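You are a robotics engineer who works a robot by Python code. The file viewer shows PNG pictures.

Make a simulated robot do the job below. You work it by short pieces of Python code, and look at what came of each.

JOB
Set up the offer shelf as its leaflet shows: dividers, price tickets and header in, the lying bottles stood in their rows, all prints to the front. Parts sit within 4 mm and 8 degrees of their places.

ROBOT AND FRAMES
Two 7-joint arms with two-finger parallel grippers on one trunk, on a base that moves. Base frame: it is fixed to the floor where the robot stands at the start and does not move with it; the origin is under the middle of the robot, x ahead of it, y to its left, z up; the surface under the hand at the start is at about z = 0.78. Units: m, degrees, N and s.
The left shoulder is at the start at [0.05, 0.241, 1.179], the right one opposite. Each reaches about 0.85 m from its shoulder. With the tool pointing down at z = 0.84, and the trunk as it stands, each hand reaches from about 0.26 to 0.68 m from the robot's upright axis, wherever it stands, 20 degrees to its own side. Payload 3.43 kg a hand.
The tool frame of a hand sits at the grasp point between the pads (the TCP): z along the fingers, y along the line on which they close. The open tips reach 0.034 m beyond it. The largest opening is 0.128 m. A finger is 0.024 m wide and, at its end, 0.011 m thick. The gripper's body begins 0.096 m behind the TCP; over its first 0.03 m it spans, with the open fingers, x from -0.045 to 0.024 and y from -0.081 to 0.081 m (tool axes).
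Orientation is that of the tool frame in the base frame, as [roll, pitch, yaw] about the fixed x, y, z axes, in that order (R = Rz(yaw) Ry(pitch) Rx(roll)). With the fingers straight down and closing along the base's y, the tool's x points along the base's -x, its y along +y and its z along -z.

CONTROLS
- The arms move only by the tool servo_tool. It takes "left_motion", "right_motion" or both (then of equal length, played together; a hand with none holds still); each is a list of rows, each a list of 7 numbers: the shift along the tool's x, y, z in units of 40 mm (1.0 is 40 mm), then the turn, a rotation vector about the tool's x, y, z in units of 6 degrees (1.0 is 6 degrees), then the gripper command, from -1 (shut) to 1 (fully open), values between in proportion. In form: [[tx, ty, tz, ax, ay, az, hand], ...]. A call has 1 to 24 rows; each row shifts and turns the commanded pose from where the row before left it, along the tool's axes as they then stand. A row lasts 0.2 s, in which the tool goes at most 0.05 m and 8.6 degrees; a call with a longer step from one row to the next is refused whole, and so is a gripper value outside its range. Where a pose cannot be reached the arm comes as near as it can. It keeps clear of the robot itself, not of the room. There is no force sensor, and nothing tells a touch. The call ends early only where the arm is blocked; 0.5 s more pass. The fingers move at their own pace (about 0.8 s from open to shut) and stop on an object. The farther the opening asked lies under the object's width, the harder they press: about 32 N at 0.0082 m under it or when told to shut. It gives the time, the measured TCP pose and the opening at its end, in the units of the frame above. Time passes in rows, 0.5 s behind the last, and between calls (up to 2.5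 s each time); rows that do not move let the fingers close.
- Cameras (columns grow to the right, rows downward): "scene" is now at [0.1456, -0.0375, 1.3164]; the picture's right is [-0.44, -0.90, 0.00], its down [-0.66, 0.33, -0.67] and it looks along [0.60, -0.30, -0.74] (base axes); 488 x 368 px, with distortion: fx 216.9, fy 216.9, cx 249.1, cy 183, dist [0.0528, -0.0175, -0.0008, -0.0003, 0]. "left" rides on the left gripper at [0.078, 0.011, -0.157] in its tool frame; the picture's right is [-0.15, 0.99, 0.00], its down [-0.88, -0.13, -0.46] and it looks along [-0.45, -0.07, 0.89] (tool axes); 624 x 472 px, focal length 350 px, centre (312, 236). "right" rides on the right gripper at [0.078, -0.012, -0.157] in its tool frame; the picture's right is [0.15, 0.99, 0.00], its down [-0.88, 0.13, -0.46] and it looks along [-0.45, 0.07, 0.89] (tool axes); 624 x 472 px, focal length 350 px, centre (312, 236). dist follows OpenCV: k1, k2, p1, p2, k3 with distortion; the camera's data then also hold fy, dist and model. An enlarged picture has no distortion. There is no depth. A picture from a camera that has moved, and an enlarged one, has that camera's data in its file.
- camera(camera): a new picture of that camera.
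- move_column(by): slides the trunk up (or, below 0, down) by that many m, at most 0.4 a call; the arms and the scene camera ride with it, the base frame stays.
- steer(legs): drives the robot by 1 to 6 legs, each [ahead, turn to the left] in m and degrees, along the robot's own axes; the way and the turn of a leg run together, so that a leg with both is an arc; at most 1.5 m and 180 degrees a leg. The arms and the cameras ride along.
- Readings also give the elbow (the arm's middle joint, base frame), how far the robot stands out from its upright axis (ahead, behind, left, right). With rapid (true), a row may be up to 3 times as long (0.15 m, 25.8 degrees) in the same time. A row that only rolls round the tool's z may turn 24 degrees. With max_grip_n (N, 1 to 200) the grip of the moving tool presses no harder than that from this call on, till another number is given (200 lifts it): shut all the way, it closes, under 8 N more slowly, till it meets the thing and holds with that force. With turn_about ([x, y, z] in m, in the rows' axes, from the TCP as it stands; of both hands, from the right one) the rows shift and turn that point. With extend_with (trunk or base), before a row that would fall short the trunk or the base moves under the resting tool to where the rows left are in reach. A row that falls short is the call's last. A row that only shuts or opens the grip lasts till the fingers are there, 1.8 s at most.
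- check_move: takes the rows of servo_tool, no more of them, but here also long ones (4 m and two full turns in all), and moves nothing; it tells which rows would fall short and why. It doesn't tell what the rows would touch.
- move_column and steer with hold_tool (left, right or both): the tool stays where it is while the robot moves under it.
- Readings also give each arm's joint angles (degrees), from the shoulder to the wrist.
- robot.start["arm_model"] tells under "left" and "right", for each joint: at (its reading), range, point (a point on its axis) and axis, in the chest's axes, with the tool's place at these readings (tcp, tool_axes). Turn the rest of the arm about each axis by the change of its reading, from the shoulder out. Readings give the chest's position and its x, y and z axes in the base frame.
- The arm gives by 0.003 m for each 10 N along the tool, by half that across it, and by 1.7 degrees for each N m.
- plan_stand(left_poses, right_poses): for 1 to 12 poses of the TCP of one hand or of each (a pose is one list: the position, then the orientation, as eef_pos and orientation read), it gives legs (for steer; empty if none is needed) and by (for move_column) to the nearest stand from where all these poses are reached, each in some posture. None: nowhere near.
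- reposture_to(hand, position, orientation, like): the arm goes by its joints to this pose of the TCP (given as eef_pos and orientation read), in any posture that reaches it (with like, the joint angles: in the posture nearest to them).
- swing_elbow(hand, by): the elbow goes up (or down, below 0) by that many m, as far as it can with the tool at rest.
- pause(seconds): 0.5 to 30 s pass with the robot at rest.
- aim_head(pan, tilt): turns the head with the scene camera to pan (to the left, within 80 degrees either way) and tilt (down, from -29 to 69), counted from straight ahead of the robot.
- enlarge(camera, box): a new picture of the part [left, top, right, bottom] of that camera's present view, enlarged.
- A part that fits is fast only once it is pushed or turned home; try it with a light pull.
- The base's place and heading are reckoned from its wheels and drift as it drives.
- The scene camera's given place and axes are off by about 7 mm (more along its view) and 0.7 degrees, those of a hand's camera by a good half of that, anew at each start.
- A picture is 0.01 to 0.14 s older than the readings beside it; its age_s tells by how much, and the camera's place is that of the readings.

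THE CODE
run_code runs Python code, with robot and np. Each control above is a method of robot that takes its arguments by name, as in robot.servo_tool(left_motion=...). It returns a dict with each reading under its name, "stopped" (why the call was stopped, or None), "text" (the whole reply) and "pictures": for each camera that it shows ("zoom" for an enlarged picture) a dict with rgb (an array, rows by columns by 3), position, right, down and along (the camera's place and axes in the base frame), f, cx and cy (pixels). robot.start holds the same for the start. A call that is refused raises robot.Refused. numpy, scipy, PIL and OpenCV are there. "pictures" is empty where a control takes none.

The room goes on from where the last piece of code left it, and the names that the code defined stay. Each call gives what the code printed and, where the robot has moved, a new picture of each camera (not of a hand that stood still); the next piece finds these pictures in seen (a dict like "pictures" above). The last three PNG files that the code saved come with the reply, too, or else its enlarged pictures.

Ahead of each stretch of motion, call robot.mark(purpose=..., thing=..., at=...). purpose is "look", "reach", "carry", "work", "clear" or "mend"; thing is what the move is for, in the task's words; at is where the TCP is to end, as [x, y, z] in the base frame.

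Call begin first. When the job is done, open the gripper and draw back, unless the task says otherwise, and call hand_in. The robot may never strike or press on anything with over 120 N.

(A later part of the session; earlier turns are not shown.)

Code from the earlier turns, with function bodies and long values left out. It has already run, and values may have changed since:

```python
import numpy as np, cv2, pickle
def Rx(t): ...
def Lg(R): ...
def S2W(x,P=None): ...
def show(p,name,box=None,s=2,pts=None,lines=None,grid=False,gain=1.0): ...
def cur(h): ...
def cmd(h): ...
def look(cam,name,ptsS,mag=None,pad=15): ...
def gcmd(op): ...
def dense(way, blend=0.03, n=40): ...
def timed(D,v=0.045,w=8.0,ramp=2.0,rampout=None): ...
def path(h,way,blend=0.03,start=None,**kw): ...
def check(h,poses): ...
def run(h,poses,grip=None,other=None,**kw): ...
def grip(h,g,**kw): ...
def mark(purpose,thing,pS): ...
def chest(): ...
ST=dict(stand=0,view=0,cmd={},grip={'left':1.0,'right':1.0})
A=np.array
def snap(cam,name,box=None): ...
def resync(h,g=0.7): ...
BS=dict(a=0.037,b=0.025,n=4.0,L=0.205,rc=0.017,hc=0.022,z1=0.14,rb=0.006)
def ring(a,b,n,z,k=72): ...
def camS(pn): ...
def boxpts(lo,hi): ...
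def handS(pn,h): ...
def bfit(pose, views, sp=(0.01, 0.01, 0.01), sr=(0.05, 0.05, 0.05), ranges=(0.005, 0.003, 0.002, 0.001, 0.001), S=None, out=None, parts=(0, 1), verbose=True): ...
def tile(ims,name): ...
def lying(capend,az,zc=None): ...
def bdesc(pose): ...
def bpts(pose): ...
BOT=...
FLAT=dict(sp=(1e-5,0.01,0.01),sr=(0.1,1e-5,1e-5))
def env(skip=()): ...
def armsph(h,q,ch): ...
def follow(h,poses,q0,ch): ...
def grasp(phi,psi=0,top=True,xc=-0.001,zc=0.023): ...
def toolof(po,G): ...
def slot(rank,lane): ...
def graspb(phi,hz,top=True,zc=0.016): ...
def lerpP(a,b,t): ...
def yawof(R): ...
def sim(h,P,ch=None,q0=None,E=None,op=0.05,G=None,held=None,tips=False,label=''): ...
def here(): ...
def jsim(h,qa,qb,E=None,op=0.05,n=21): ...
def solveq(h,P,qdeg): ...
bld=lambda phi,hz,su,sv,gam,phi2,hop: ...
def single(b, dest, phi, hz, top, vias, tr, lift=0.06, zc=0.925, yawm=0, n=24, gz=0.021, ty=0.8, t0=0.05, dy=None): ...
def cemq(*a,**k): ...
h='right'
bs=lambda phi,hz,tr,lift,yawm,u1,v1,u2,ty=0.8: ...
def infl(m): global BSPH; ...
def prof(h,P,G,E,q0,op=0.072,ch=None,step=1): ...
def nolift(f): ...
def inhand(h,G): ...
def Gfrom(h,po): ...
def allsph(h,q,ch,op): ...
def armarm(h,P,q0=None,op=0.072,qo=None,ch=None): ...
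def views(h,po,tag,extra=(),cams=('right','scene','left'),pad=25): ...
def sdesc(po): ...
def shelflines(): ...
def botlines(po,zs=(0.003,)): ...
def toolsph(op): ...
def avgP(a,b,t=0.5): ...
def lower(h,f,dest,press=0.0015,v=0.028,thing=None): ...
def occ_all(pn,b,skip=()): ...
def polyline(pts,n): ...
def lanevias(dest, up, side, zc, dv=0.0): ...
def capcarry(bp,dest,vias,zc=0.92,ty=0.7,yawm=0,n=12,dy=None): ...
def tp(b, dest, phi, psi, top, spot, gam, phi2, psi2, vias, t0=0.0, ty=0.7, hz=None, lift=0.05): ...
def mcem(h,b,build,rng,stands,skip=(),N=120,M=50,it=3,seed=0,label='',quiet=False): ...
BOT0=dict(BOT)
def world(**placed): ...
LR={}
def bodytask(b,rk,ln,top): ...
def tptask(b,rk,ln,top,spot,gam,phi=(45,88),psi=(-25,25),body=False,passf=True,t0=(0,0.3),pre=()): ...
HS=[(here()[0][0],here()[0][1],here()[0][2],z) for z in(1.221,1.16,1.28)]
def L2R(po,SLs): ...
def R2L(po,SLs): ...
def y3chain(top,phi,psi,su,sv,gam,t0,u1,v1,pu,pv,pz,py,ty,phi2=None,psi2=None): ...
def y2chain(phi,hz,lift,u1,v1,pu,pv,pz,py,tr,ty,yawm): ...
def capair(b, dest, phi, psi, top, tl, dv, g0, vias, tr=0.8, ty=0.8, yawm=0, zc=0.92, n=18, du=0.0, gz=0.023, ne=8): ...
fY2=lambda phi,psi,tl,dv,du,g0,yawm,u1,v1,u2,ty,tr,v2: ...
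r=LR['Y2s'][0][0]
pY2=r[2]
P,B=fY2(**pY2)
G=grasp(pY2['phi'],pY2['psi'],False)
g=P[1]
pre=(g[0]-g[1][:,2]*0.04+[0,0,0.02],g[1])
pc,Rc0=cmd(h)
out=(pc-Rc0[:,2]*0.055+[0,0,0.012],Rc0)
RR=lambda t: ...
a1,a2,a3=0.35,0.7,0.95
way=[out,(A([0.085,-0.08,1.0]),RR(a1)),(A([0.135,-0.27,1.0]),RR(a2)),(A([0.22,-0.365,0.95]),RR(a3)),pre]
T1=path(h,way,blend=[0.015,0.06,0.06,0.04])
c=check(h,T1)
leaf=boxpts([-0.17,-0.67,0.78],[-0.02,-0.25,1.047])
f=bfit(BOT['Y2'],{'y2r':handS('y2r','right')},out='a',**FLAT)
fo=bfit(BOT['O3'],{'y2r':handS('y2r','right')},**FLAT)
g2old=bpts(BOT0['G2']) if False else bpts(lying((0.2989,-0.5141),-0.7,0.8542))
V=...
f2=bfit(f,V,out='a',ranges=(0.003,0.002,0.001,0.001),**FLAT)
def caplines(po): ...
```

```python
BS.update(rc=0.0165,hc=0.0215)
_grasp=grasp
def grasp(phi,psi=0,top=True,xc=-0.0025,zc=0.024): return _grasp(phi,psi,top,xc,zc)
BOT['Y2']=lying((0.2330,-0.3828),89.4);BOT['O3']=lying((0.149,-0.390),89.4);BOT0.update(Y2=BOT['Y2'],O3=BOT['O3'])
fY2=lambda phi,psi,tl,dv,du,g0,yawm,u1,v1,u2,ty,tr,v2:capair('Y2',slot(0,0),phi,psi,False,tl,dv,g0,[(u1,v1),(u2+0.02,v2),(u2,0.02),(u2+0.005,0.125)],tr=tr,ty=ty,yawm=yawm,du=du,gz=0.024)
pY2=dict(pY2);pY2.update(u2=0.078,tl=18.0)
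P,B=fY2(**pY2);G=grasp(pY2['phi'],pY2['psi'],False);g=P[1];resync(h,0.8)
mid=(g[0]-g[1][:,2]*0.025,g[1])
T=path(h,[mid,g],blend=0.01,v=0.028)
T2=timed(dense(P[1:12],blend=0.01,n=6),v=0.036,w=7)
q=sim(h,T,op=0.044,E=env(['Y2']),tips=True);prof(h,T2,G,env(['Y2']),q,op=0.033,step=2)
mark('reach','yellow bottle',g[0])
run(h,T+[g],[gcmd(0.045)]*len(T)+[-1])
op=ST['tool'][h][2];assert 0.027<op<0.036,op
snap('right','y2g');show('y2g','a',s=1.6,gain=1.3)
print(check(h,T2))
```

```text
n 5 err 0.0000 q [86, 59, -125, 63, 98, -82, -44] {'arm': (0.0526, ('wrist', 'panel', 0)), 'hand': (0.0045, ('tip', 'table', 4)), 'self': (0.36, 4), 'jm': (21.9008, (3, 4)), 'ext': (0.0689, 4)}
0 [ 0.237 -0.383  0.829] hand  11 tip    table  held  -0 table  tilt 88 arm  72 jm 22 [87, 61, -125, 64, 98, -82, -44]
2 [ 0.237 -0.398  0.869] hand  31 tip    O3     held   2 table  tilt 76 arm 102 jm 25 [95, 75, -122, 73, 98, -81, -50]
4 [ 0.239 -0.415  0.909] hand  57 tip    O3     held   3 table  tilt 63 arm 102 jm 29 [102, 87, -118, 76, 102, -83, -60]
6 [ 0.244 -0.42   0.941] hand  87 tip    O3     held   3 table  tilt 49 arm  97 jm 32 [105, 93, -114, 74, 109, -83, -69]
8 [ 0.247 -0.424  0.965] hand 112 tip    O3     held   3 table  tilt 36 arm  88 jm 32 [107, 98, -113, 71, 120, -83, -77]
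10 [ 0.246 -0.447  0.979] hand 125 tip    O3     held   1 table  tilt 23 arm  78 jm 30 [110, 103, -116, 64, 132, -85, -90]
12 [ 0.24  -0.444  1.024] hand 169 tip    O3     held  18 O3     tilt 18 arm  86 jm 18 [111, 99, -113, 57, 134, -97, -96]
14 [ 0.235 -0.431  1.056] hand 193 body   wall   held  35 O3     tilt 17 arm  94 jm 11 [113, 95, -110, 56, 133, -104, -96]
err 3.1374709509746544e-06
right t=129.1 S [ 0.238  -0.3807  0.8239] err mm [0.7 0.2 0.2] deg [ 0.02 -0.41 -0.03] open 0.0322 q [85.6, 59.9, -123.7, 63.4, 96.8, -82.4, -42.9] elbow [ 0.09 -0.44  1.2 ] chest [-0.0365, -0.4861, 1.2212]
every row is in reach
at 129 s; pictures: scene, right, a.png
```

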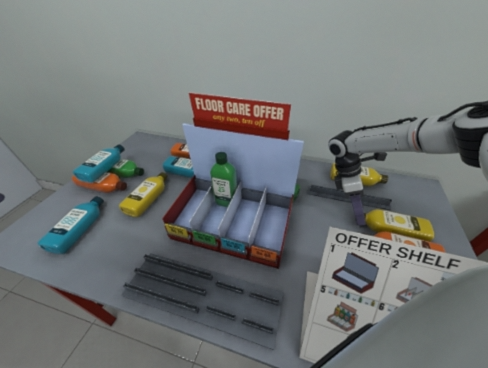

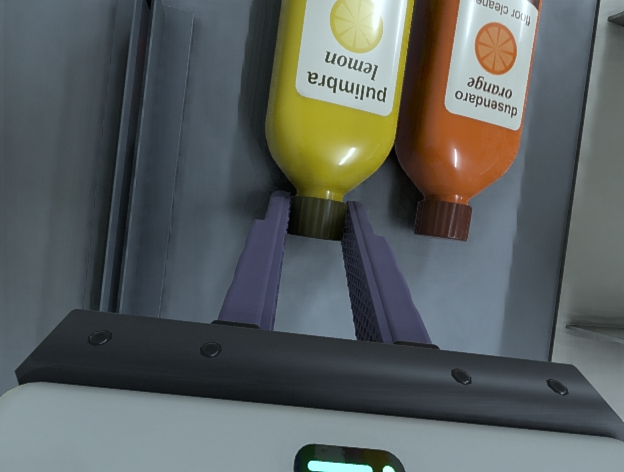

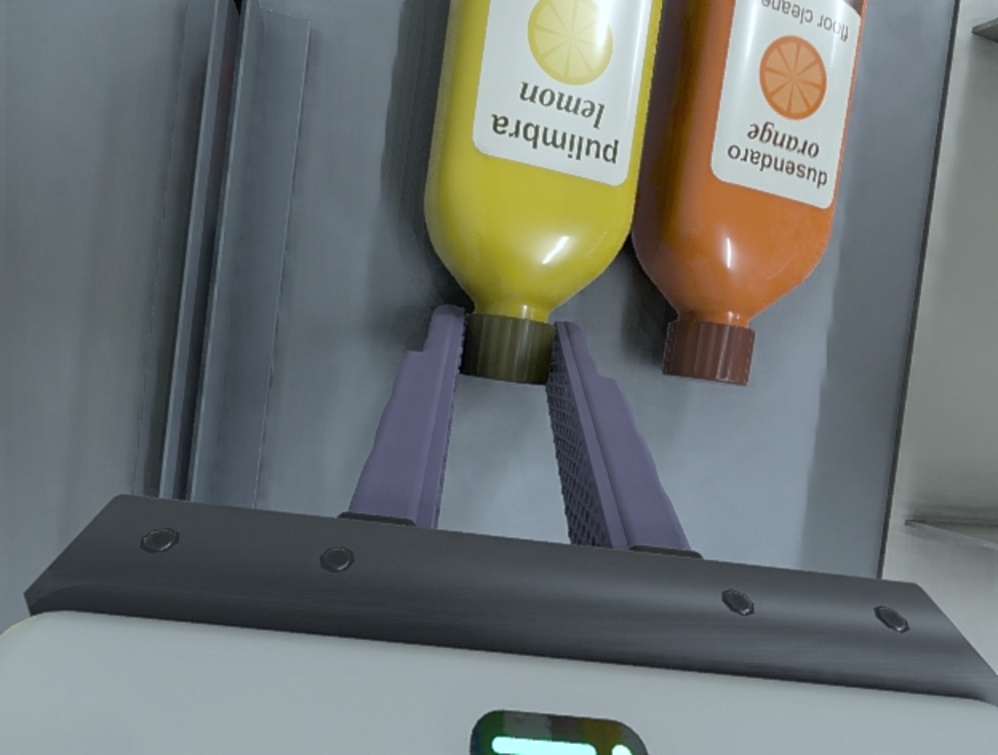

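```python
mark('carry','yellow bottle',P[-1][0])
run(h,T2,-1)
po=inhand(h,G);V=views(h,po,'y2l',extra=[leaf],cams=('right','scene'))
f=bfit(po,V,sp=(0.012,0.003,0.003),sr=(0.03,0.15,0.06),ranges=(0.01,0.006,0.003,0.002,0.001),out='a');print(sdesc(po),'\n',sdesc(f))
Gm=Gfrom(h,f);print(Gm[0]-G[0],np.degrees(Lg(Gm[1]@G[1].T)))
```

```text
right t=132.6 S [ 0.2338 -0.4318  1.056 ] err mm [-0.9 -1.2  0. ] deg [-0.27 -0.03  0.27] open 0.0322 q [111.0, 95.6, -108.1, 56.4, 132.6, -103.4, -96.2] elbow [ 0.01 -0.61  1.21] chest [-0.0366, -0.4879, 1.2223]
fit n 128 med mm 0.26 d mm [1.2 0.9 0.8] deg [ 0.86 -1.34  1.36]
bottom [ 0.2368 -0.473   0.8608] rot(u,v,z) deg [-15.4   12.92  99.26] 
 bottom [ 0.2337 -0.4698  0.8606] rot(u,v,z) deg [-13.49  12.91 100.61]
[ 0.001   0.001  -0.0003] [-0.8631  1.345  -1.3633]
at 133 s; pictures: scene, right, a.png
```

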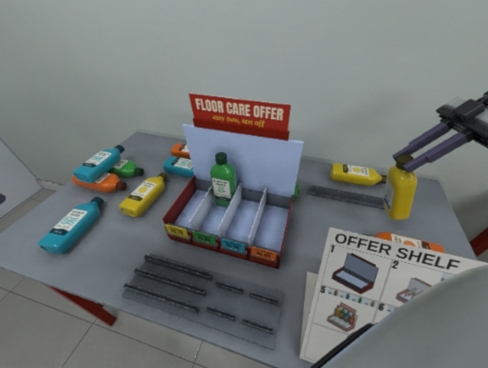

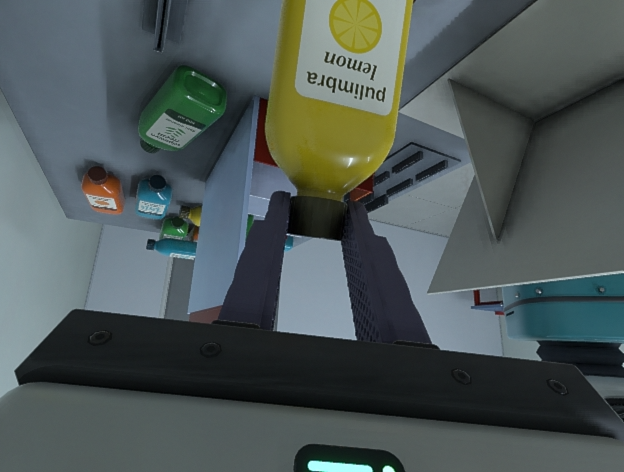

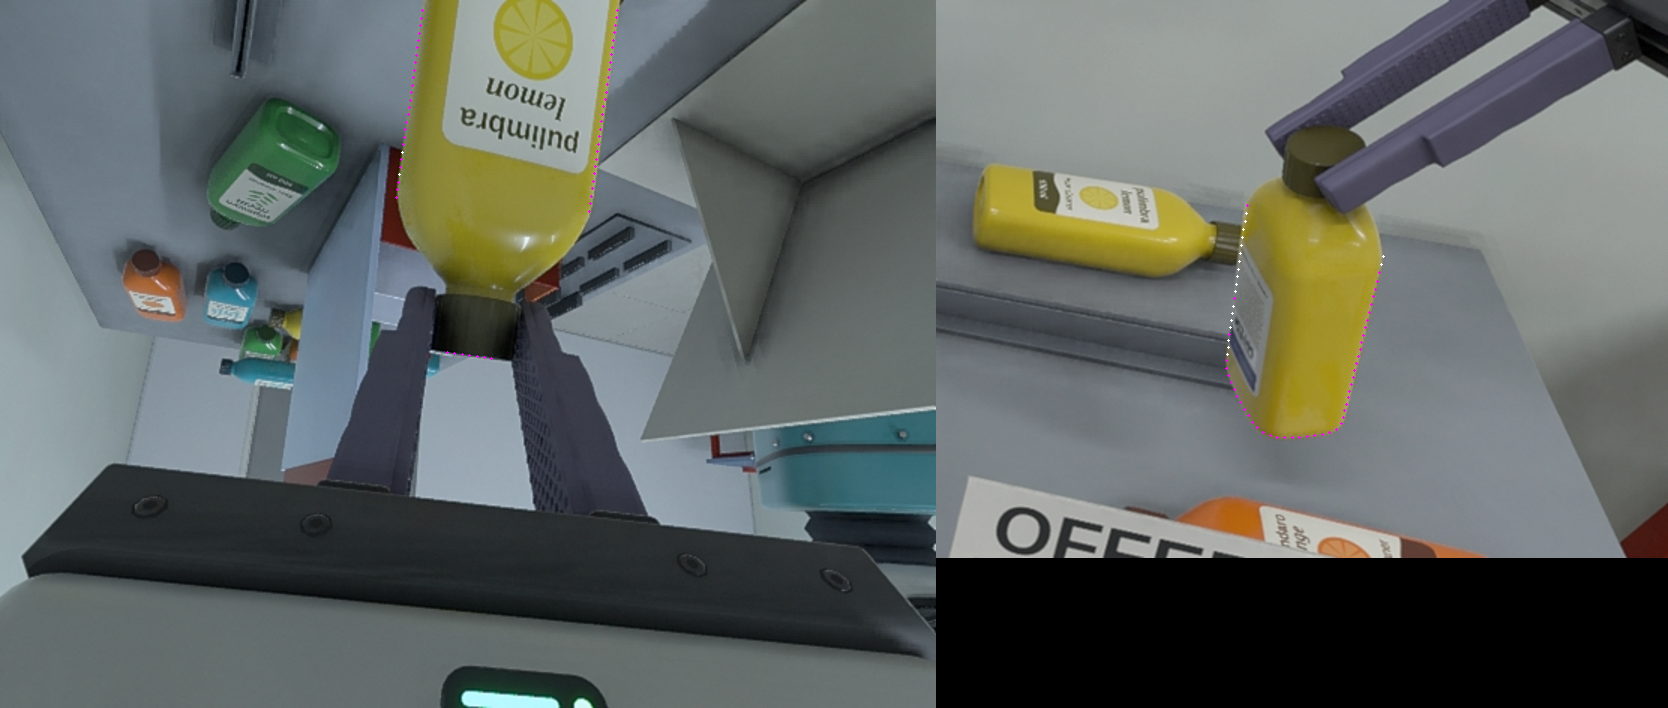

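```python
sl=slot(0,0);prei=(sl[0]+[-0.001,0.001,0.089],sl[1])
Bs=[b for b in B[12:-1]]
for b in Bs: print(b[0].round(3),round(yawof(b[1])),end=' | ')
way=[toolof(b,Gm) for b in Bs[:-2]]+[toolof((A([0.115,0.128,0.918]),np.eye(3)),Gm),toolof(prei,Gm)]
T=timed(dense([cmd(h)]+way,blend=0.01,n=6),v=0.04,w=7.5,rampout=3)
print(len(T));prof(h,T,Gm,env(['Y2']),np.radians(ST['r'][h+'_joint angles']),op=0.033);print(check(h,T),armarm(h,T))
```

```text
[ 0.224 -0.435  0.877] 105 | [ 0.209 -0.398  0.894] 109 | [ 0.191 -0.361  0.91 ] 110 | [ 0.173 -0.324  0.925] 110 | [ 0.157 -0.281  0.924] 107 | [ 0.14  -0.239  0.923] 103 | [ 0.123 -0.195  0.922] 97 | [ 0.106 -0.152  0.922] 89 | [ 0.092 -0.107  0.921] 80 | [ 0.084 -0.061  0.921] 69 | [ 0.076 -0.016  0.92 ] 58 | [0.074 0.029 0.92 ] 46 | [0.077 0.073 0.92 ] 34 | [0.081 0.116 0.92 ] 21 | [0.115 0.126 0.917] 10 | [0.156 0.128 0.914] 0 | 24
0 [ 0.231 -0.423  1.06 ] hand 197 body   wall   held  36 O3     tilt 16 arm  95 jm 12 [111, 96, -108, 59, 133, -103, -95]
1 [ 0.218 -0.399  1.072] hand 188 tip    panel  held  44 O3     tilt 17 arm  95 jm 13 [112, 96, -106, 65, 132, -102, -92]
2 [ 0.202 -0.367  1.088] hand 155 tip    panel  held  66 O3s    tilt 16 arm  97 jm 14 [113, 95, -105, 71, 133, -101, -88]
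3 [ 0.186 -0.335  1.105] hand 124 tip    panel  held  88 O3c    tilt 15 arm  98 jm 16 [114, 95, -104, 77, 135, -99, -83]
4 [ 0.169 -0.303  1.12 ] hand  99 tip    panel  held  96 panel  tilt 14 arm  99 jm 20 [115, 95, -103, 83, 136, -95, -77]
5 [ 0.156 -0.266  1.122] hand  74 tip    panel  held  63 panel  tilt 12 arm  99 jm 27 [115, 94, -104, 89, 137, -88, -72]
6 [ 0.142 -0.229  1.122] hand  56 tip    panel  held  41 panel  tilt 11 arm  99 jm 27 [114, 94, -104, 96, 137, -79, -66]
7 [ 0.128 -0.192  1.121] hand  58 tip    panel  held  27 tray   tilt  9 arm  98 jm 29 [114, 95, -105, 104, 135, -68, -58]
8 [ 0.114 -0.157  1.121] hand  49 finger hdr    held  23 tray   tilt  8 arm  99 jm 32 [113, 95, -105, 112, 129, -56, -47]
9 [ 0.102 -0.124  1.12 ] hand  57 finger hdr    held  23 tray   tilt  7 arm 101 jm 24 [112, 93, -105, 120, 118, -45, -31]
10 [ 0.093 -0.095  1.12 ] hand  55 body   hdr    held  23 tray   tilt  6 arm 106 jm 18 [110, 90, -105, 126, 101, -38, -8]
11 [ 0.086 -0.067  1.12 ] hand  59 body   hdr    held  23 tray   tilt  5 arm 111 jm 14 [110, 84, -106, 130, 77, -35, 21]
12 [ 0.079 -0.04   1.119] hand  72 body   hdr    held  23 tray   tilt  4 arm 118 jm 11 [108, 77, -106, 133, 55, -41, 48]
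13 [ 0.074 -0.014  1.119] hand  79 cam    leaf4  held  21 G2     tilt  3 arm 122 jm 11 [106, 68, -104, 133, 42, -51, 67]
14 [0.069 0.012 1.119] hand  89 tip    G2c    held  21 G2     tilt  2 arm 124 jm 12 [104, 57, -103, 132, 36, -63, 80]
15 [0.067 0.038 1.119] hand  89 tip    G2c    held  21 G2     tilt  2 arm 126 jm 17 [103, 47, -102, 127, 34, -73, 89]
16 [0.067 0.065 1.119] hand  89 tip    G2c    held  21 G2     tilt  1 arm 128 jm 23 [102, 37, -101, 121, 34, -82, 95]
17 [0.066 0.092 1.118] hand  91 tip    hdr    held  22 G2     tilt  1 arm 129 jm 26 [101, 28, -101, 112, 35, -89, 99]
18 [0.071 0.109 1.118] hand  87 tip    hdr    held  23 tray   tilt  1 arm 130 jm 21 [100, 20, -100, 103, 37, -94, 101]
19 [0.081 0.116 1.117] hand  78 tip    hdr    held  18 G2     tilt  0 arm 131 jm 17 [99, 15, -100, 95, 38, -98, 103]
20 [0.091 0.122 1.117] hand  69 tip    hdr    held  15 G2     tilt  0 arm 130 jm 14 [98, 11, -100, 86, 39, -101, 105]
21 [0.114 0.125 1.112] hand  48 tip    hdr    held  14 G2     tilt  0 arm 127 jm 15 [98, 10, -101, 81, 39, -100, 104]
22 [0.133 0.125 1.107] hand  28 tip    hdr    held  12 tray   tilt  0 arm 125 jm 18 [97, 11, -101, 79, 38, -97, 103]
23 [0.139 0.125 1.106] hand  22 tip    hdr    held  11 tray   tilt  0 arm 125 jm 19 [97, 11, -102, 78, 38, -96, 102]
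err 4.788991929496137e-05
every row is in reach (0.06, 'wrist', 'tip', 20)
at 133 s; pictures: scene
```

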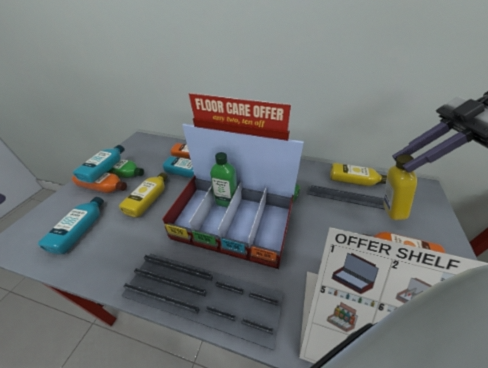

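```python
mark('carry','yellow bottle',toolof(sl,Gm)[0])
run(h,T,-1)
def armocc(h):
    S,N,x,R,P=armsph(h,np.radians(ST['r'][h+'_joint angles']),chest());ds=A([[i,j,k] for i in(-1,0,1) for j in(-1,0,1) for k in(-1,0,1) if(i,j,k)!=(0,0,0)],float);ds/=np.linalg.norm(ds,axis=1)[:,None]
    b=lambda s,m=0.008:s[:3]+ds*(s[3]+m)
    return [np.r_[b(S[0]),b(S[5])],np.r_[b(S[5]),b(S[11])],np.r_[b(S[12]),b(S[13]),b(np.r_[x-R[:,2]*0.165,0.045])],b(np.r_[x+R@[0.082,0,-0.168],0.025]),b(np.r_[x+R@[-0.052,0,-0.155],0.022])]
def views(h,po,tag,extra=(),cams=('right','scene','left'),pad=15,skip=()):
    V={}
    for c in cams:
        n=tag+c[0]
        if c==h: snap(c,n)
        else: look(c,n,bpts(po),pad=pad)
        o=handS(n,'right')+handS(n,'left')+list(extra)
        if c!=h: o+=armocc(h)
        cp=camS(n)['position'];me=po[0]+po[1][:,2]*0.1
        for k,b in BOT.items():
            m=b[0]+b[1][:,2]*0.1
            if k not in skip and np.linalg.norm(m-me)>0.03 and np.linalg.norm(m-cp)<np.linalg.norm(me-cp): o.append(bpts(b))
        V[n]=o
    return V
po=inhand(h,Gm);V=views(h,po,'y2p',skip=['Y2'])
f=bfit(po,V,sp=(0.004,0.002,0.002),sr=(0.015,0.04,0.03),ranges=(0.004,0.003,0.002,0.001,0.001),out='a');print(sdesc(po),'\n',sdesc(f),bfit.sd.round(4))
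show('y2pl','b',s=1.5,gain=1.4,lines=shelflines()+botlines(f));show('y2pr','c',s=1.5,gain=1.5,lines=shelflines()+botlines(slot(0,1)))
```

```text
right t=138.5 S [0.1341 0.1242 1.1061] err mm [-5.3 -1.2  0.1] deg [-0.06 -0.2   0.45] open 0.0322 q [96.9, 11.5, -100.7, 79.8, 37.2, -97.9, 102.3] elbow [ 0.03 -0.2   1.25] chest [-0.0377, -0.488, 1.2197]
fit n 224 med mm 0.17 d mm [-2.5 -1.  -0.6] deg [-0.67  0.86  0.47]
bottom [0.1538 0.1274 0.908 ] rot(u,v,z) deg [-0.06 -0.2   0.45] 
 bottom [0.1499 0.1252 0.9074] rot(u,v,z) deg [-0.74  0.66  0.92] [0.0005 0.0002 0.0004 0.0036 0.0081 0.0185]
at 139 s; pictures: scene, right, a.png, b.png, c.png
```

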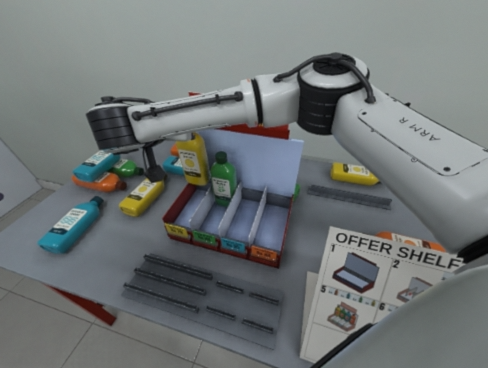

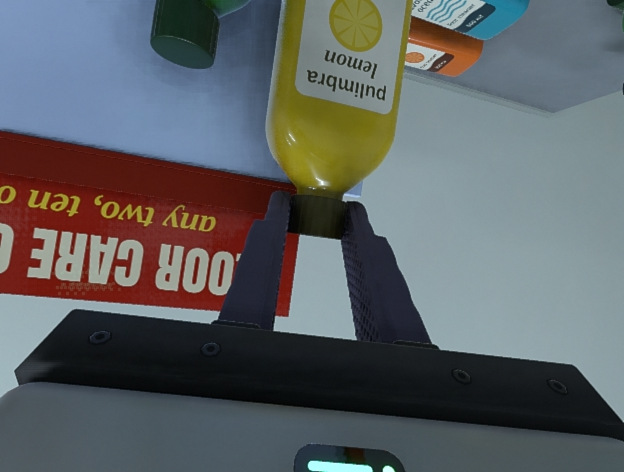

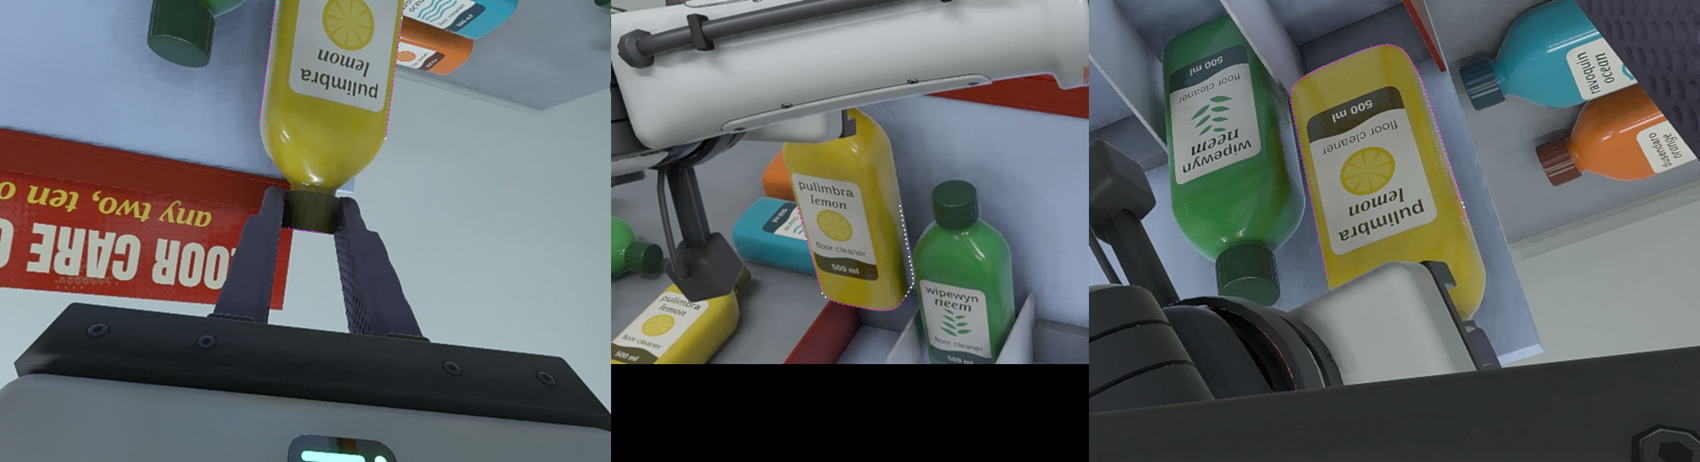

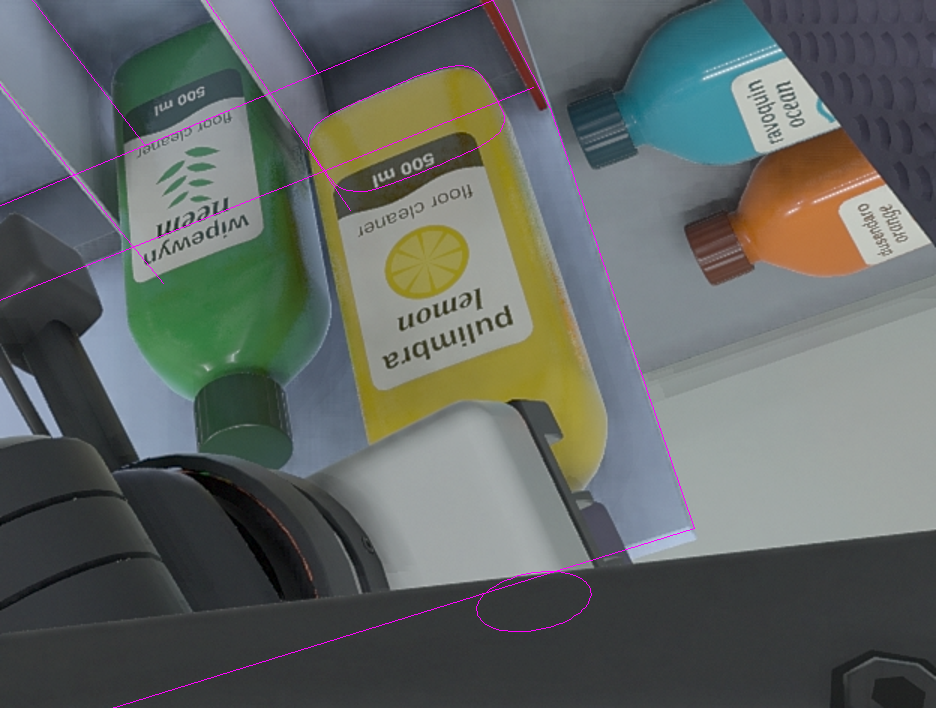

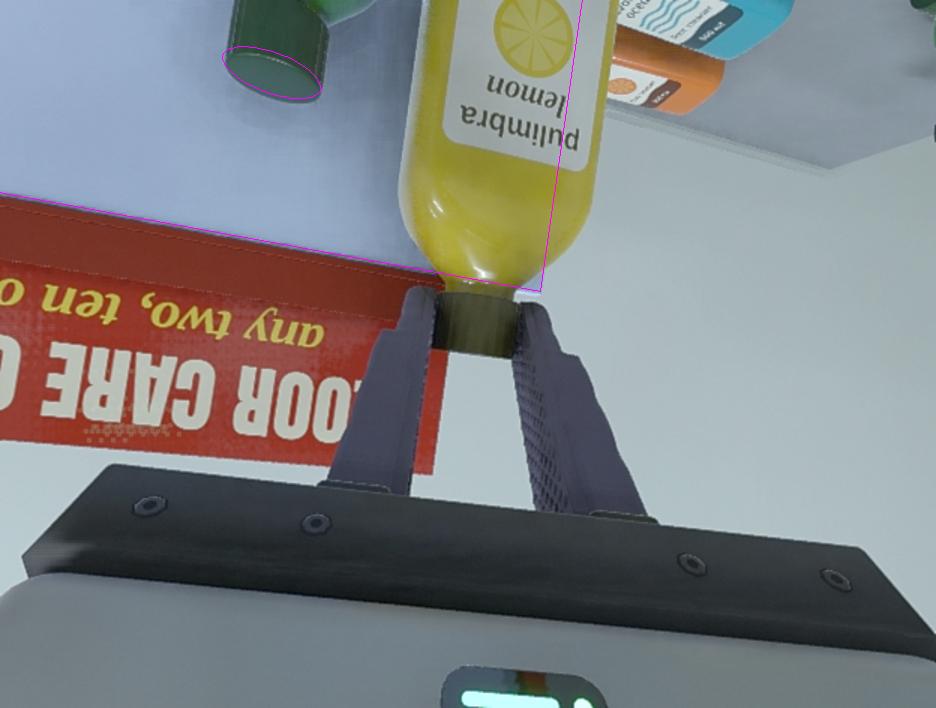

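```python
Gm=Gfrom(h,f);resync(h,1.0)
T=lower(h,f,sl,press=0.002,thing='yellow bottle');print(len(T),[p.round(4) for p,R in T])
run(h,T,-1)
def placed(h,Gm,sl,tag,name,cams=('right','scene','left')):
    po=inhand(h,Gm);V=views(h,po,tag,extra=[boxpts([0.0,v-0.003,0.8],[0.2,v+0.003,0.896]) for v in(-0.085,0,0.085,0.17,-0.17)]+[boxpts([-0.01,-0.17,0.8],[0.016,0.17,0.872])],skip=[name],cams=cams)
    f=bfit(po,V,sp=(0.003,0.002,0.002),sr=(0.01,0.02,0.03),ranges=(0.003,0.002,0.001,0.001));print(sdesc(po),'\n',sdesc(f),'off mm',((f[0]-sl[0])*1000).round(1),'cap',((f[0]+f[1][:,2]*BS['L']-sl[0]-[0,0,BS['L']])*1000).round(1))
    tile([show(tag+c[0],None,s=1.2 if c!='scene' else 1.5,gain=1.4,lines=shelflines()+botlines(sl)) for c in cams if c!=h],'a');return f
f=placed(h,Gm,sl,'y2q','Y2')
```

```text
6 [array([0.138 , 0.1243, 1.0997]), array([0.1415, 0.1244, 1.0781]), array([0.1415, 0.1244, 1.0556]), array([0.1415, 0.1244, 1.0332]), array([0.1415, 0.1244, 1.0198]), array([0.1415, 0.1244, 1.0153])]
right t=140.2 S [0.1421 0.125  1.0184] err mm [0.7 0.7 3.1] deg [ 0.11 -0.19 -0.24] open 0.0322 q [88.6, 9.7, -106.3, 75.4, 31.3, -93.3, 110.1] elbow [ 0.02 -0.19  1.21] chest [-0.0382, -0.4881, 1.2201]
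fit n 76 med mm 0.07 d mm [ 0.5  0.2 -0. ] deg [ 0.09 -0.04 -0.56]
bottom [0.1609 0.1286 0.82  ] rot(u,v,z) deg [ 0.11 -0.19 -0.24] 
 bottom [0.1614 0.1289 0.82  ] rot(u,v,z) deg [ 0.2  -0.24 -0.8 ] off mm [1.9 1.3 1.2] cap [1.1 0.6 1.2]
at 140 s; pictures: scene, right, a.png
```

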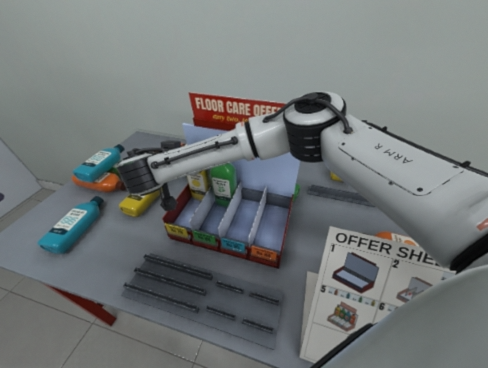

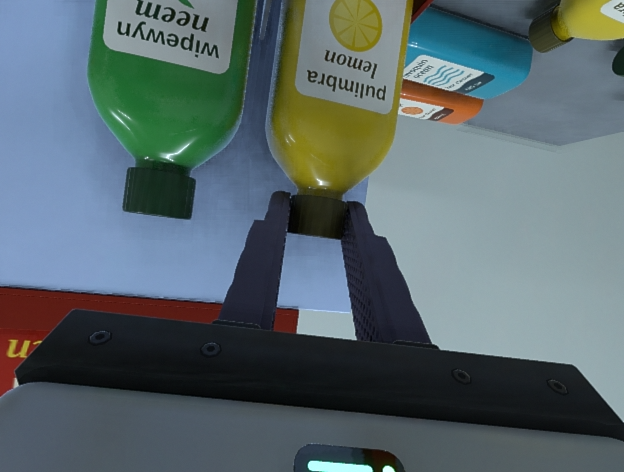

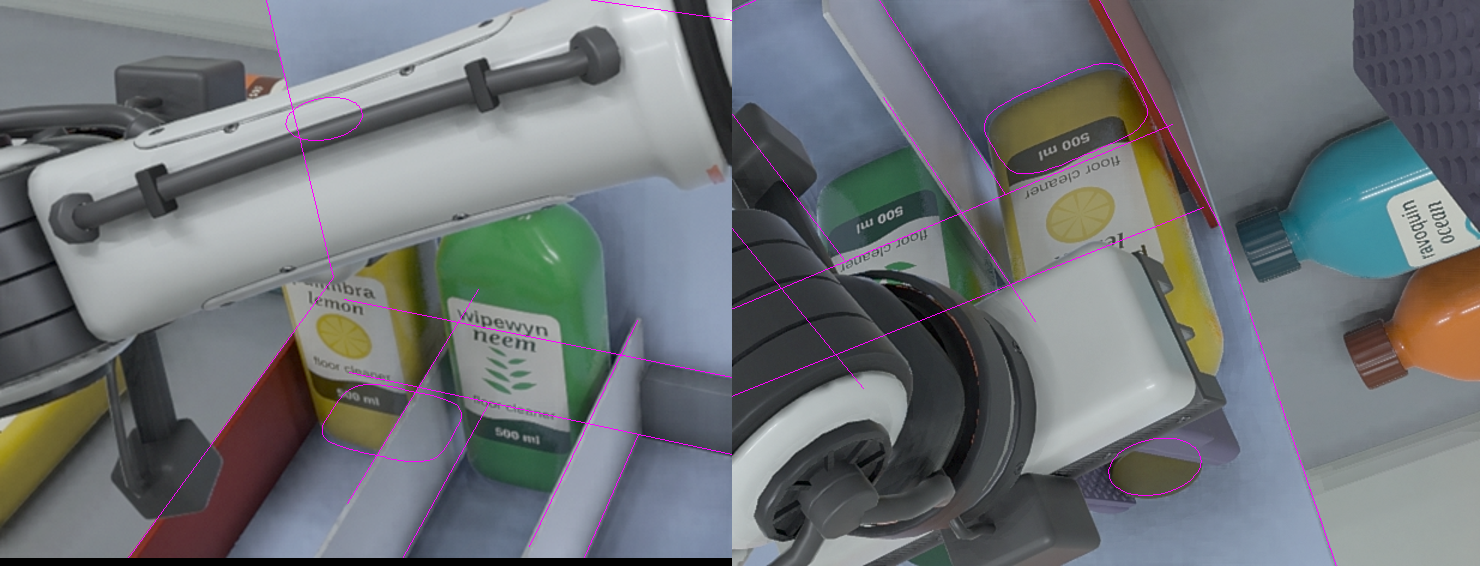

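```python
STAND=dict(sp=(0.004,0.004,1e-5),sr=(1e-5,1e-5,0.05))
div=[boxpts([0.0,v-0.002,0.8],[0.2,v+0.002,0.895]) for v in(-0.085,0,0.085)]+[boxpts([0,s*0.168,0.8],[0.2,s*0.173,0.878]) for s in(1,-1)]+[boxpts([-0.01,-0.17,0.8],[0.016,0.17,0.872])]
for pn in['y2qr']:
    for nm,s_ in(('G2',slot(0,1)),('Y2',sl)):
        ff=bfit(s_,{pn:handS(pn,'right')},ranges=(0.003,0.002,0.001,0.001),verbose=False,**STAND);print(pn,nm,((ff[0]-s_[0])*1000).round(1),round(yawof(ff[1]),1),(bfit.sd[:2]*1000).round(1))
ff=bfit(slot(0,1),{'chk':[boxpts([0.0,-0.002,0.8],[0.2,0.002,0.895])]},ranges=(0.003,0.002,0.001,0.001),verbose=False,**STAND);print('chk G2',((ff[0]-slot(0,1)[0])*1000).round(1),round(yawof(ff[1]),1))
look('left','y2zl',[[0.13,0.09,0.82],[0.19,0.17,0.82]],mag=6);look('left','y2zc',[sl[0]+[0,0,0.1965]],mag=6)
tile([show('y2zl',None,s=1.4,gain=1.7,lines=shelflines()+botlines(sl,zs=(0.004,))),show('y2zc',None,s=1.4,gain=1.5,lines=shelflines()+botlines(sl))],'a')
```

```text
y2qr G2 [1.8 0.7 0. ] 0.6 [1.1 0.3]
y2qr Y2 [0.9 0.8 0. ] 0.2 [1.2 0.4]
chk G2 [0.6 0.2 0. ] 0.7
at 140 s; pictures: a.png
```

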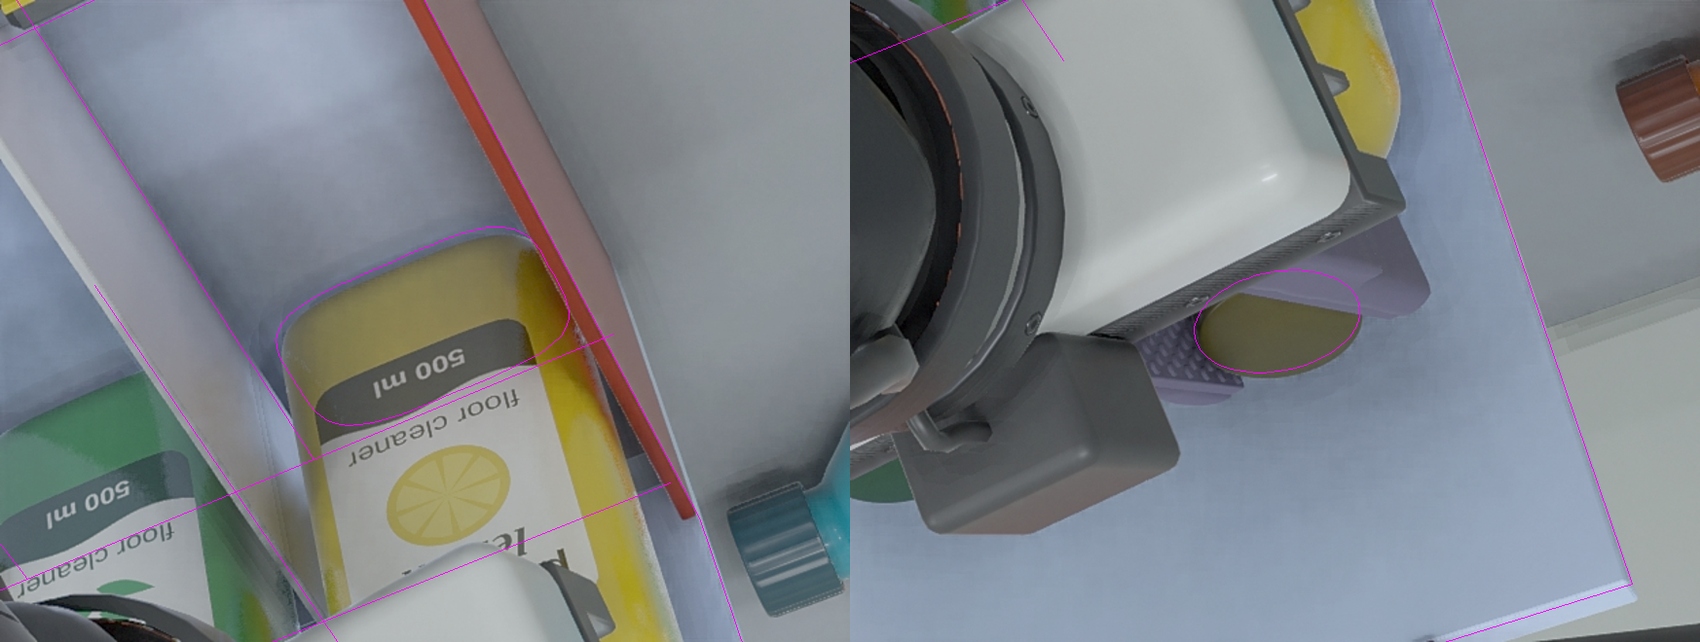

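```python
BOT['Y2']=(slot(0,0)[0]+[0.0013,0.0006,0],np.eye(3));BOT0['Y2']=BOT['Y2']
fO3=lambda phi,hz,tr,lift,yawm,u1,v1,u2,ty:single('O3',slot(0,3),phi,hz,False,[(u1,v1),(u2,-0.17)],tr,lift,yawm=yawm,ty=ty,n=18,zc=0.93)
infl(0.006)
LR['O3']=mcem('right','O3',nolift(fO3),dict(phi=(40,65),hz=(0.11,0.122),tr=(0.6,1.0),lift=(0.05,0.1),yawm=(-50,30),u1=(0.1,0.22),v1=(-0.4,-0.22),u2=(0.08,0.15),ty=(0.5,1.0)),HS[:1],N=300,M=150,it=5)
infl(0)
r=LR['O3'][0][0];pO3=r[2];P,B=fO3(**pO3);G=graspb(pO3['phi'],pO3['hz'],False,0.021);g=P[1]
pre=(g[0]-g[1][:,2]*0.04+[0,0,0.03],g[1])
pc,Rc0=cur(h);out=(pc-Rc0[:,2]*0.04+[0,0,0.022],Rc0)
print('turn',np.degrees(np.linalg.norm(Lg(pre[1]@Rc0.T))))
RR=lambda t:lerpP((pc,Rc0),(pc,pre[1]),t)[1]
way=[out,(A([0.085,-0.03,1.07]),RR(0.3)),(A([0.115,-0.25,1.03]),RR(0.7)),(A([0.145,-0.40,0.95]),RR(0.95)),pre]
T1=path(h,way,blend=[0.015,0.06,0.06,0.04],start=(pc,Rc0))
q1=prof(h,T1,None,env(),np.radians(ST['r'][h+'_joint angles']),op=0.055)
prof(h,[pre]+P[1:],G,env(['O3']),q1,op=0.08)
```

```text
O3 1.18 12s 
      0 [1.  1.2 3.  6.4 1.1] {'phi': 42.914, 'hz': 0.119, 'tr': 1.0, 'lift': 0.053, 'yawm': 25.228, 'u1': 0.176, 'v1': -0.22, 'u2': 0.148, 'ty': 0.73} [92, 68, -128, 98, 76, -101, -9] [97, 49, -117, 120, 45, -92, 124]
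turn 128.35755466237006
0 [0.135 0.124 1.027] hand  10 tip    Y2c    arm  96 jm 21 [89, 9, -106, 76, 32, -94, 110]
1 [0.113 0.119 1.051] hand  20 tip    Y2c    arm 105 jm 16 [92, 9, -104, 81, 34, -99, 110]
2 [0.103 0.09  1.06 ] hand  23 tip    G2c    arm 113 jm 14 [94, 15, -102, 90, 39, -101, 105]
3 [0.098 0.059 1.063] hand  28 tip    G2c    arm 118 jm 13 [96, 21, -100, 97, 45, -102, 100]
4 [0.094 0.028 1.065] hand  41 tip    G2c    arm 122 jm 13 [97, 26, -98, 103, 52, -102, 94]
5 [ 0.089 -0.003  1.067] hand  46 tip    G2c    arm 123 jm 12 [99, 31, -96, 107, 58, -103, 87]
6 [ 0.088 -0.035  1.067] hand  56 tip    G2c    arm 124 jm 12 [100, 36, -95, 110, 64, -103, 81]
7 [ 0.09  -0.068  1.063] hand  66 tip    panel  arm 123 jm 12 [101, 41, -94, 113, 70, -103, 73]
8 [ 0.095 -0.102  1.057] hand  61 tip    panel  arm 122 jm 11 [101, 46, -94, 114, 75, -104, 65]
9 [ 0.099 -0.136  1.051] hand  56 tip    panel  arm 121 jm 10 [101, 51, -94, 115, 79, -105, 57]
10 [ 0.104 -0.17   1.045] hand  52 body   hdr    arm 120 jm  9 [101, 55, -95, 115, 82, -106, 48]
11 [ 0.109 -0.204  1.038] hand  49 body   hdr    arm 118 jm  6 [101, 59, -96, 114, 85, -109, 40]
12 [ 0.114 -0.239  1.03 ] hand  53 body   hdr    arm  99 jm  4 [100, 63, -97, 114, 86, -111, 31]
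13 [ 0.12  -0.275  1.016] hand  59 body   panel  arm  76 jm  2 [99, 66, -100, 113, 86, -113, 22]
14 [ 0.127 -0.312  0.997] hand  55 box    panel  arm  59 jm  1 [97, 69, -102, 111, 84, -114, 14]
15 [ 0.135 -0.349  0.977] hand  49 box    panel  arm  55 jm  1 [96, 72, -107, 109, 82, -114, 5]
16 [ 0.142 -0.386  0.955] hand  64 box    panel  arm  58 jm  2 [93, 73, -110, 107, 78, -113, -3]
17 [ 0.147 -0.41   0.918] hand  57 tip    O3     arm  41 jm  5 [89, 72, -114, 103, 75, -110, -8]
18 [ 0.148 -0.42   0.886] hand  26 tip    O3     arm  42 jm  9 [85, 70, -116, 99, 74, -106, -10]
19 [ 0.149 -0.423  0.875] hand  16 tip    O3     arm  43 jm 11 [84, 69, -117, 98, 74, -104, -10]
err 3.450120464604253e-06
0 [ 0.149 -0.423  0.875] hand  65 tip    table  held  57 table  tilt 90 arm  43 jm 11 [84, 69, -117, 98, 74, -104, -10]
1 [ 0.148 -0.453  0.818] hand   8 tip    table  held  -0 table  tilt 90 arm  71 jm 20 [77, 68, -120, 92, 71, -95, -10]
2 [ 0.148 -0.453  0.844] hand  34 tip    table  held  26 table  tilt 90 arm  72 jm 16 [80, 71, -119, 96, 71, -99, -11]
3 [ 0.147 -0.453  0.871] hand  61 tip    table  held  50 table  tilt 89 arm  78 jm 13 [84, 75, -118, 103, 68, -102, -13]
4 [ 0.15  -0.433  0.888] hand  75 body   leaf3  held  61 table  tilt 86 arm  66 jm 11 [86, 75, -116, 104, 70, -104, -14]
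5 [ 0.153 -0.414  0.905] hand  81 flange panel  held  70 table  tilt 82 arm  59 jm 11 [89, 76, -114, 103, 74, -104, -14]
6 [ 0.156 -0.394  0.922] hand  71 box    panel  held  76 table  tilt 77 arm  66 jm 11 [91, 76, -111, 102, 79, -104, -12]
7 [ 0.159 -0.376  0.939] hand  62 box    panel  held  82 table  tilt 71 arm  80 jm 11 [94, 78, -108, 100, 84, -104, -8]
8 [ 0.162 -0.358  0.956] hand  62 box    panel  held  79 leaf0  tilt 64 arm  97 jm 13 [96, 80, -105, 100, 89, -102, -3]
9 [ 0.164 -0.34   0.973] hand  75 box    panel  held  76 leaf1  tilt 56 arm 105 jm 16 [98, 82, -102, 101, 92, -99, 6]
10 [ 0.165 -0.322  0.989] hand  81 body   panel  held  73 leaf1  tilt 49 arm 105 jm 20 [100, 86, -100, 105, 92, -95, 17]
11 [ 0.166 -0.303  1.005] hand  80 body   panel  held  75 leaf1  tilt 41 arm 105 jm 24 [102, 88, -98, 110, 90, -91, 30]
12 [ 0.166 -0.284  1.021] hand  74 tip    panel  held  69 panel  tilt 33 arm 105 jm 27 [103, 89, -97, 116, 86, -88, 44]
13 [ 0.165 -0.264  1.037] hand  51 tip    panel  held  50 panel  tilt 25 arm 106 jm 22 [104, 88, -96, 122, 80, -88, 59]
14 [ 0.165 -0.243  1.052] hand  30 tip    panel  held  30 panel  tilt 19 arm 108 jm 18 [104, 85, -95, 126, 73, -89, 71]
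15 [ 0.165 -0.222  1.067] hand  17 tip    panel  held  12 panel  tilt 12 arm 113 jm 16 [105, 80, -95, 128, 68, -92, 82]
16 [ 0.151 -0.198  1.066] hand  26 tip    panel  held  12 panel  tilt  7 arm 117 jm 13 [104, 72, -97, 131, 62, -97, 96]
17 [ 0.137 -0.174  1.065] hand  34 tip    panel  held  23 panel  tilt  3 arm 118 jm 12 [102, 63, -98, 130, 59, -103, 108]
18 [ 0.138 -0.151  1.055] hand  31 tip    panel  held  23 panel  tilt  1 arm 117 jm 11 [100, 57, -100, 127, 56, -104, 112]
19 [ 0.142 -0.128  1.043] hand  27 tip    panel  held  12 tray   tilt  0 arm 116 jm 12 [98, 53, -101, 123, 53, -103, 114]
20 [ 0.145 -0.128  0.953] hand  24 tip    panel  held -63 tray   tilt  0 arm  72 jm 19 [89, 51, -107, 119, 42, -96, 120]
err 1.4697476801631344e-06
at 140 s; pictures: none, as the robot has not moved
```

```python
pO3=dict(phi=49,hz=0.118,tr=1.0,lift=0.055,yawm=15,u1=0.16,v1=-0.235,u2=0.143,ty=0.75)
P,B=fO3(**pO3);G=graspb(pO3['phi'],pO3['hz'],False,0.021);g=P[1];pre=(g[0]-g[1][:,2]*0.025+[0,0,0.04],g[1])
qc=np.radians(ST['r'][h+'_joint angles'])
out2=(A([0.10,0.115,1.06]),Rc0);qo=follow(h,[out,out2],qc,chest())[0][-1]
for qd in([97,72,-122,100,77,-101,-9],[101,72,-129,100,77,-99,-9]):
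    qp=solveq(h,pre,qd);print(np.degrees(qp).round(0));X=jsim(h,qo,qp,op=0.07);print(X[::3].round(3).tolist())
    sim(h,[pre]+P[1:-1],q0=qp,op=0.075,E=env(['O3']),G=G,held=(5,len(P)-2),label='carry')
RR=lambda t:lerpP((pc,Rc0),(pc,pre[1]),t)[1]
for a1,a2,a3,z1,z2,tl in[(0.3,0.7,0.95,1.07,1.03,0),(0.4,0.7,0.9,1.07,1.0,15),(0.4,0.65,0.85,1.06,0.99,0),(0.45,0.7,0.9,1.05,0.98,25)]:
    Tl=Rx(np.radians(tl))
    way=[out,(A([0.085,-0.03,z1]),Rx(np.radians(tl*0.7))@RR(a1)),(A([0.115,-0.25,z2]),Tl@RR(a2)),(A([0.145,-0.41,0.935]),Rx(np.radians(tl*0.3))@RR(a3)),pre]
    T1=path(h,way,blend=[0.015,0.06,0.06,0.04],start=(pc,Rc0))
    q1=sim(h,T1[2:],op=0.06,label='reach',tips=True);sim(h,[pre]+P[1:-1],q0=q1,op=0.075,E=env(['O3']),G=G,held=(5,len(P)-2),label='   carry')
```

```text
[  94.   75. -125.  102.   74.  -99.  -12.]
joint path dev 0.110 sink 0.000 {'arm': (0.005, ('wrist', 'panel', 16)), 'hand': (-0.025, ('body', 'hdr', 10)), 'self': (0.1707, 0), 'jm': (13.4064, (6, 0)), 'ext': (0.1278, 0)}
[[0.1, 0.115, 1.06], [0.161, 0.041, 1.027], [0.206, -0.043, 0.995], [0.23, -0.133, 0.965], [0.234, -0.225, 0.936], [0.218, -0.313, 0.911], [0.182, -0.392, 0.89]]
carry n 20 err 0.0000 q [104, 49, -111, 125, 50, -102, 121] {'arm': (0.0758, ('wrist', 'panel', 0)), 'hand': (0.0355, ('finger', 'table', 1)), 'self': (0.1336, 18), 'jm': (8.0518, (4, 16)), 'ext': (0.1746, 1), 'held': (0.0229, ('tray', 18))}
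[  98.   74. -131.  102.   75.  -97.  -12.]
joint path dev 0.115 sink 0.000 {'arm': (0.0051, ('wrist', 'panel', 16)), 'hand': (-0.0257, ('body', 'panel', 11)), 'self': (0.1707, 0), 'jm': (13.4064, (6, 0)), 'ext': (0.1278, 0)}
[[0.1, 0.115, 1.06], [0.163, 0.042, 1.03], [0.209, -0.043, 1.0], [0.236, -0.134, 0.971], [0.24, -0.227, 0.943], [0.222, -0.315, 0.917], [0.184, -0.394, 0.892]]
carry n 20 err 0.0000 q [108, 48, -116, 125, 52, -100, 123] {'arm': (0.0756, ('wrist', 'panel', 0)), 'hand': (0.0355, ('finger', 'table', 1)), 'self': (0.1338, 18), 'jm': (8.0524, (4, 16)), 'ext': (0.1746, 1), 'held': (0.0229, ('tray', 18))}
reach n 18 err 0.0000 q [85, 77, -115, 102, 72, -101, -13] {'arm': (0.0732, ('wrist', 'panel', 15)), 'hand': (0.0172, ('tip', 'O3', 17)), 'self': (0.1488, 4), 'jm': (5.6218, (6, 12)), 'ext': (0.1514, 0)}
   carry n 20 err 0.0000 q [96, 51, -102, 125, 46, -106, 117] {'arm': (0.076, ('wrist', 'panel', 0)), 'hand': (0.0355, ('finger', 'table', 1)), 'self': (0.1333, 17), 'jm': (7.208, (6, 18)), 'ext': (0.1746, 1), 'held': (0.0229, ('tray', 18))}
reach n 18 err 0.0000 q [84, 77, -113, 102, 72, -101, -13] {'arm': (0.076, ('wrist', 'panel', 17)), 'hand': (0.0172, ('tip', 'O3', 17)), 'self': (0.1563, 4), 'jm': (12.4978, (6, 14)), 'ext': (0.1524, 0)}
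   carry n 20 err 0.0000 q [95, 51, -101, 125, 46, -107, 117] {'arm': (0.076, ('wrist', 'panel', 0)), 'hand': (0.0355, ('finger', 'table', 1)), 'self': (0.1333, 18), 'jm': (6.6578, (6, 18)), 'ext': (0.1746, 1), 'held': (0.0229, ('tray', 18))}
reach n 19 err 0.0000 q [84, 77, -114, 102, 72, -101, -13] {'arm': (0.076, ('wrist', 'panel', 18)), 'hand': (0.0172, ('tip', 'O3', 18)), 'self': (0.1738, 0), 'jm': (12.1546, (6, 14)), 'ext': (0.1442, 0)}
   carry n 20 err 0.0000 q [96, 51, -102, 125, 46, -107, 117] {'arm': (0.076, ('wrist', 'panel', 0)), 'hand': (0.0355, ('finger', 'table', 1)), 'self': (0.1333, 17), 'jm': (7.0058, (6, 18)), 'ext': (0.1746, 1), 'held': (0.0229, ('tray', 18))}
reach n 19 err 0.0000 q [83, 77, -113, 102, 71, -101, -13] {'arm': (0.076, ('wrist', 'panel', 18)), 'hand': (0.0172, ('tip', 'O3', 18)), 'self': (0.1579, 4), 'jm': (13.5408, (6, 18)), 'ext': (0.1543, 0)}
   carry n 20 err 0.0000 q [95, 51, -100, 125, 46, -107, 116] {'arm': (0.076, ('wrist', 'panel', 0)), 'hand': (0.0355, ('finger', 'table', 1)), 'self': (0.1333, 18), 'jm': (6.4654, (6, 18)), 'ext': (0.1746, 1), 'held': (0.0229, ('tray', 18))}
at 140 s; pictures: none, as the robot has not moved
```

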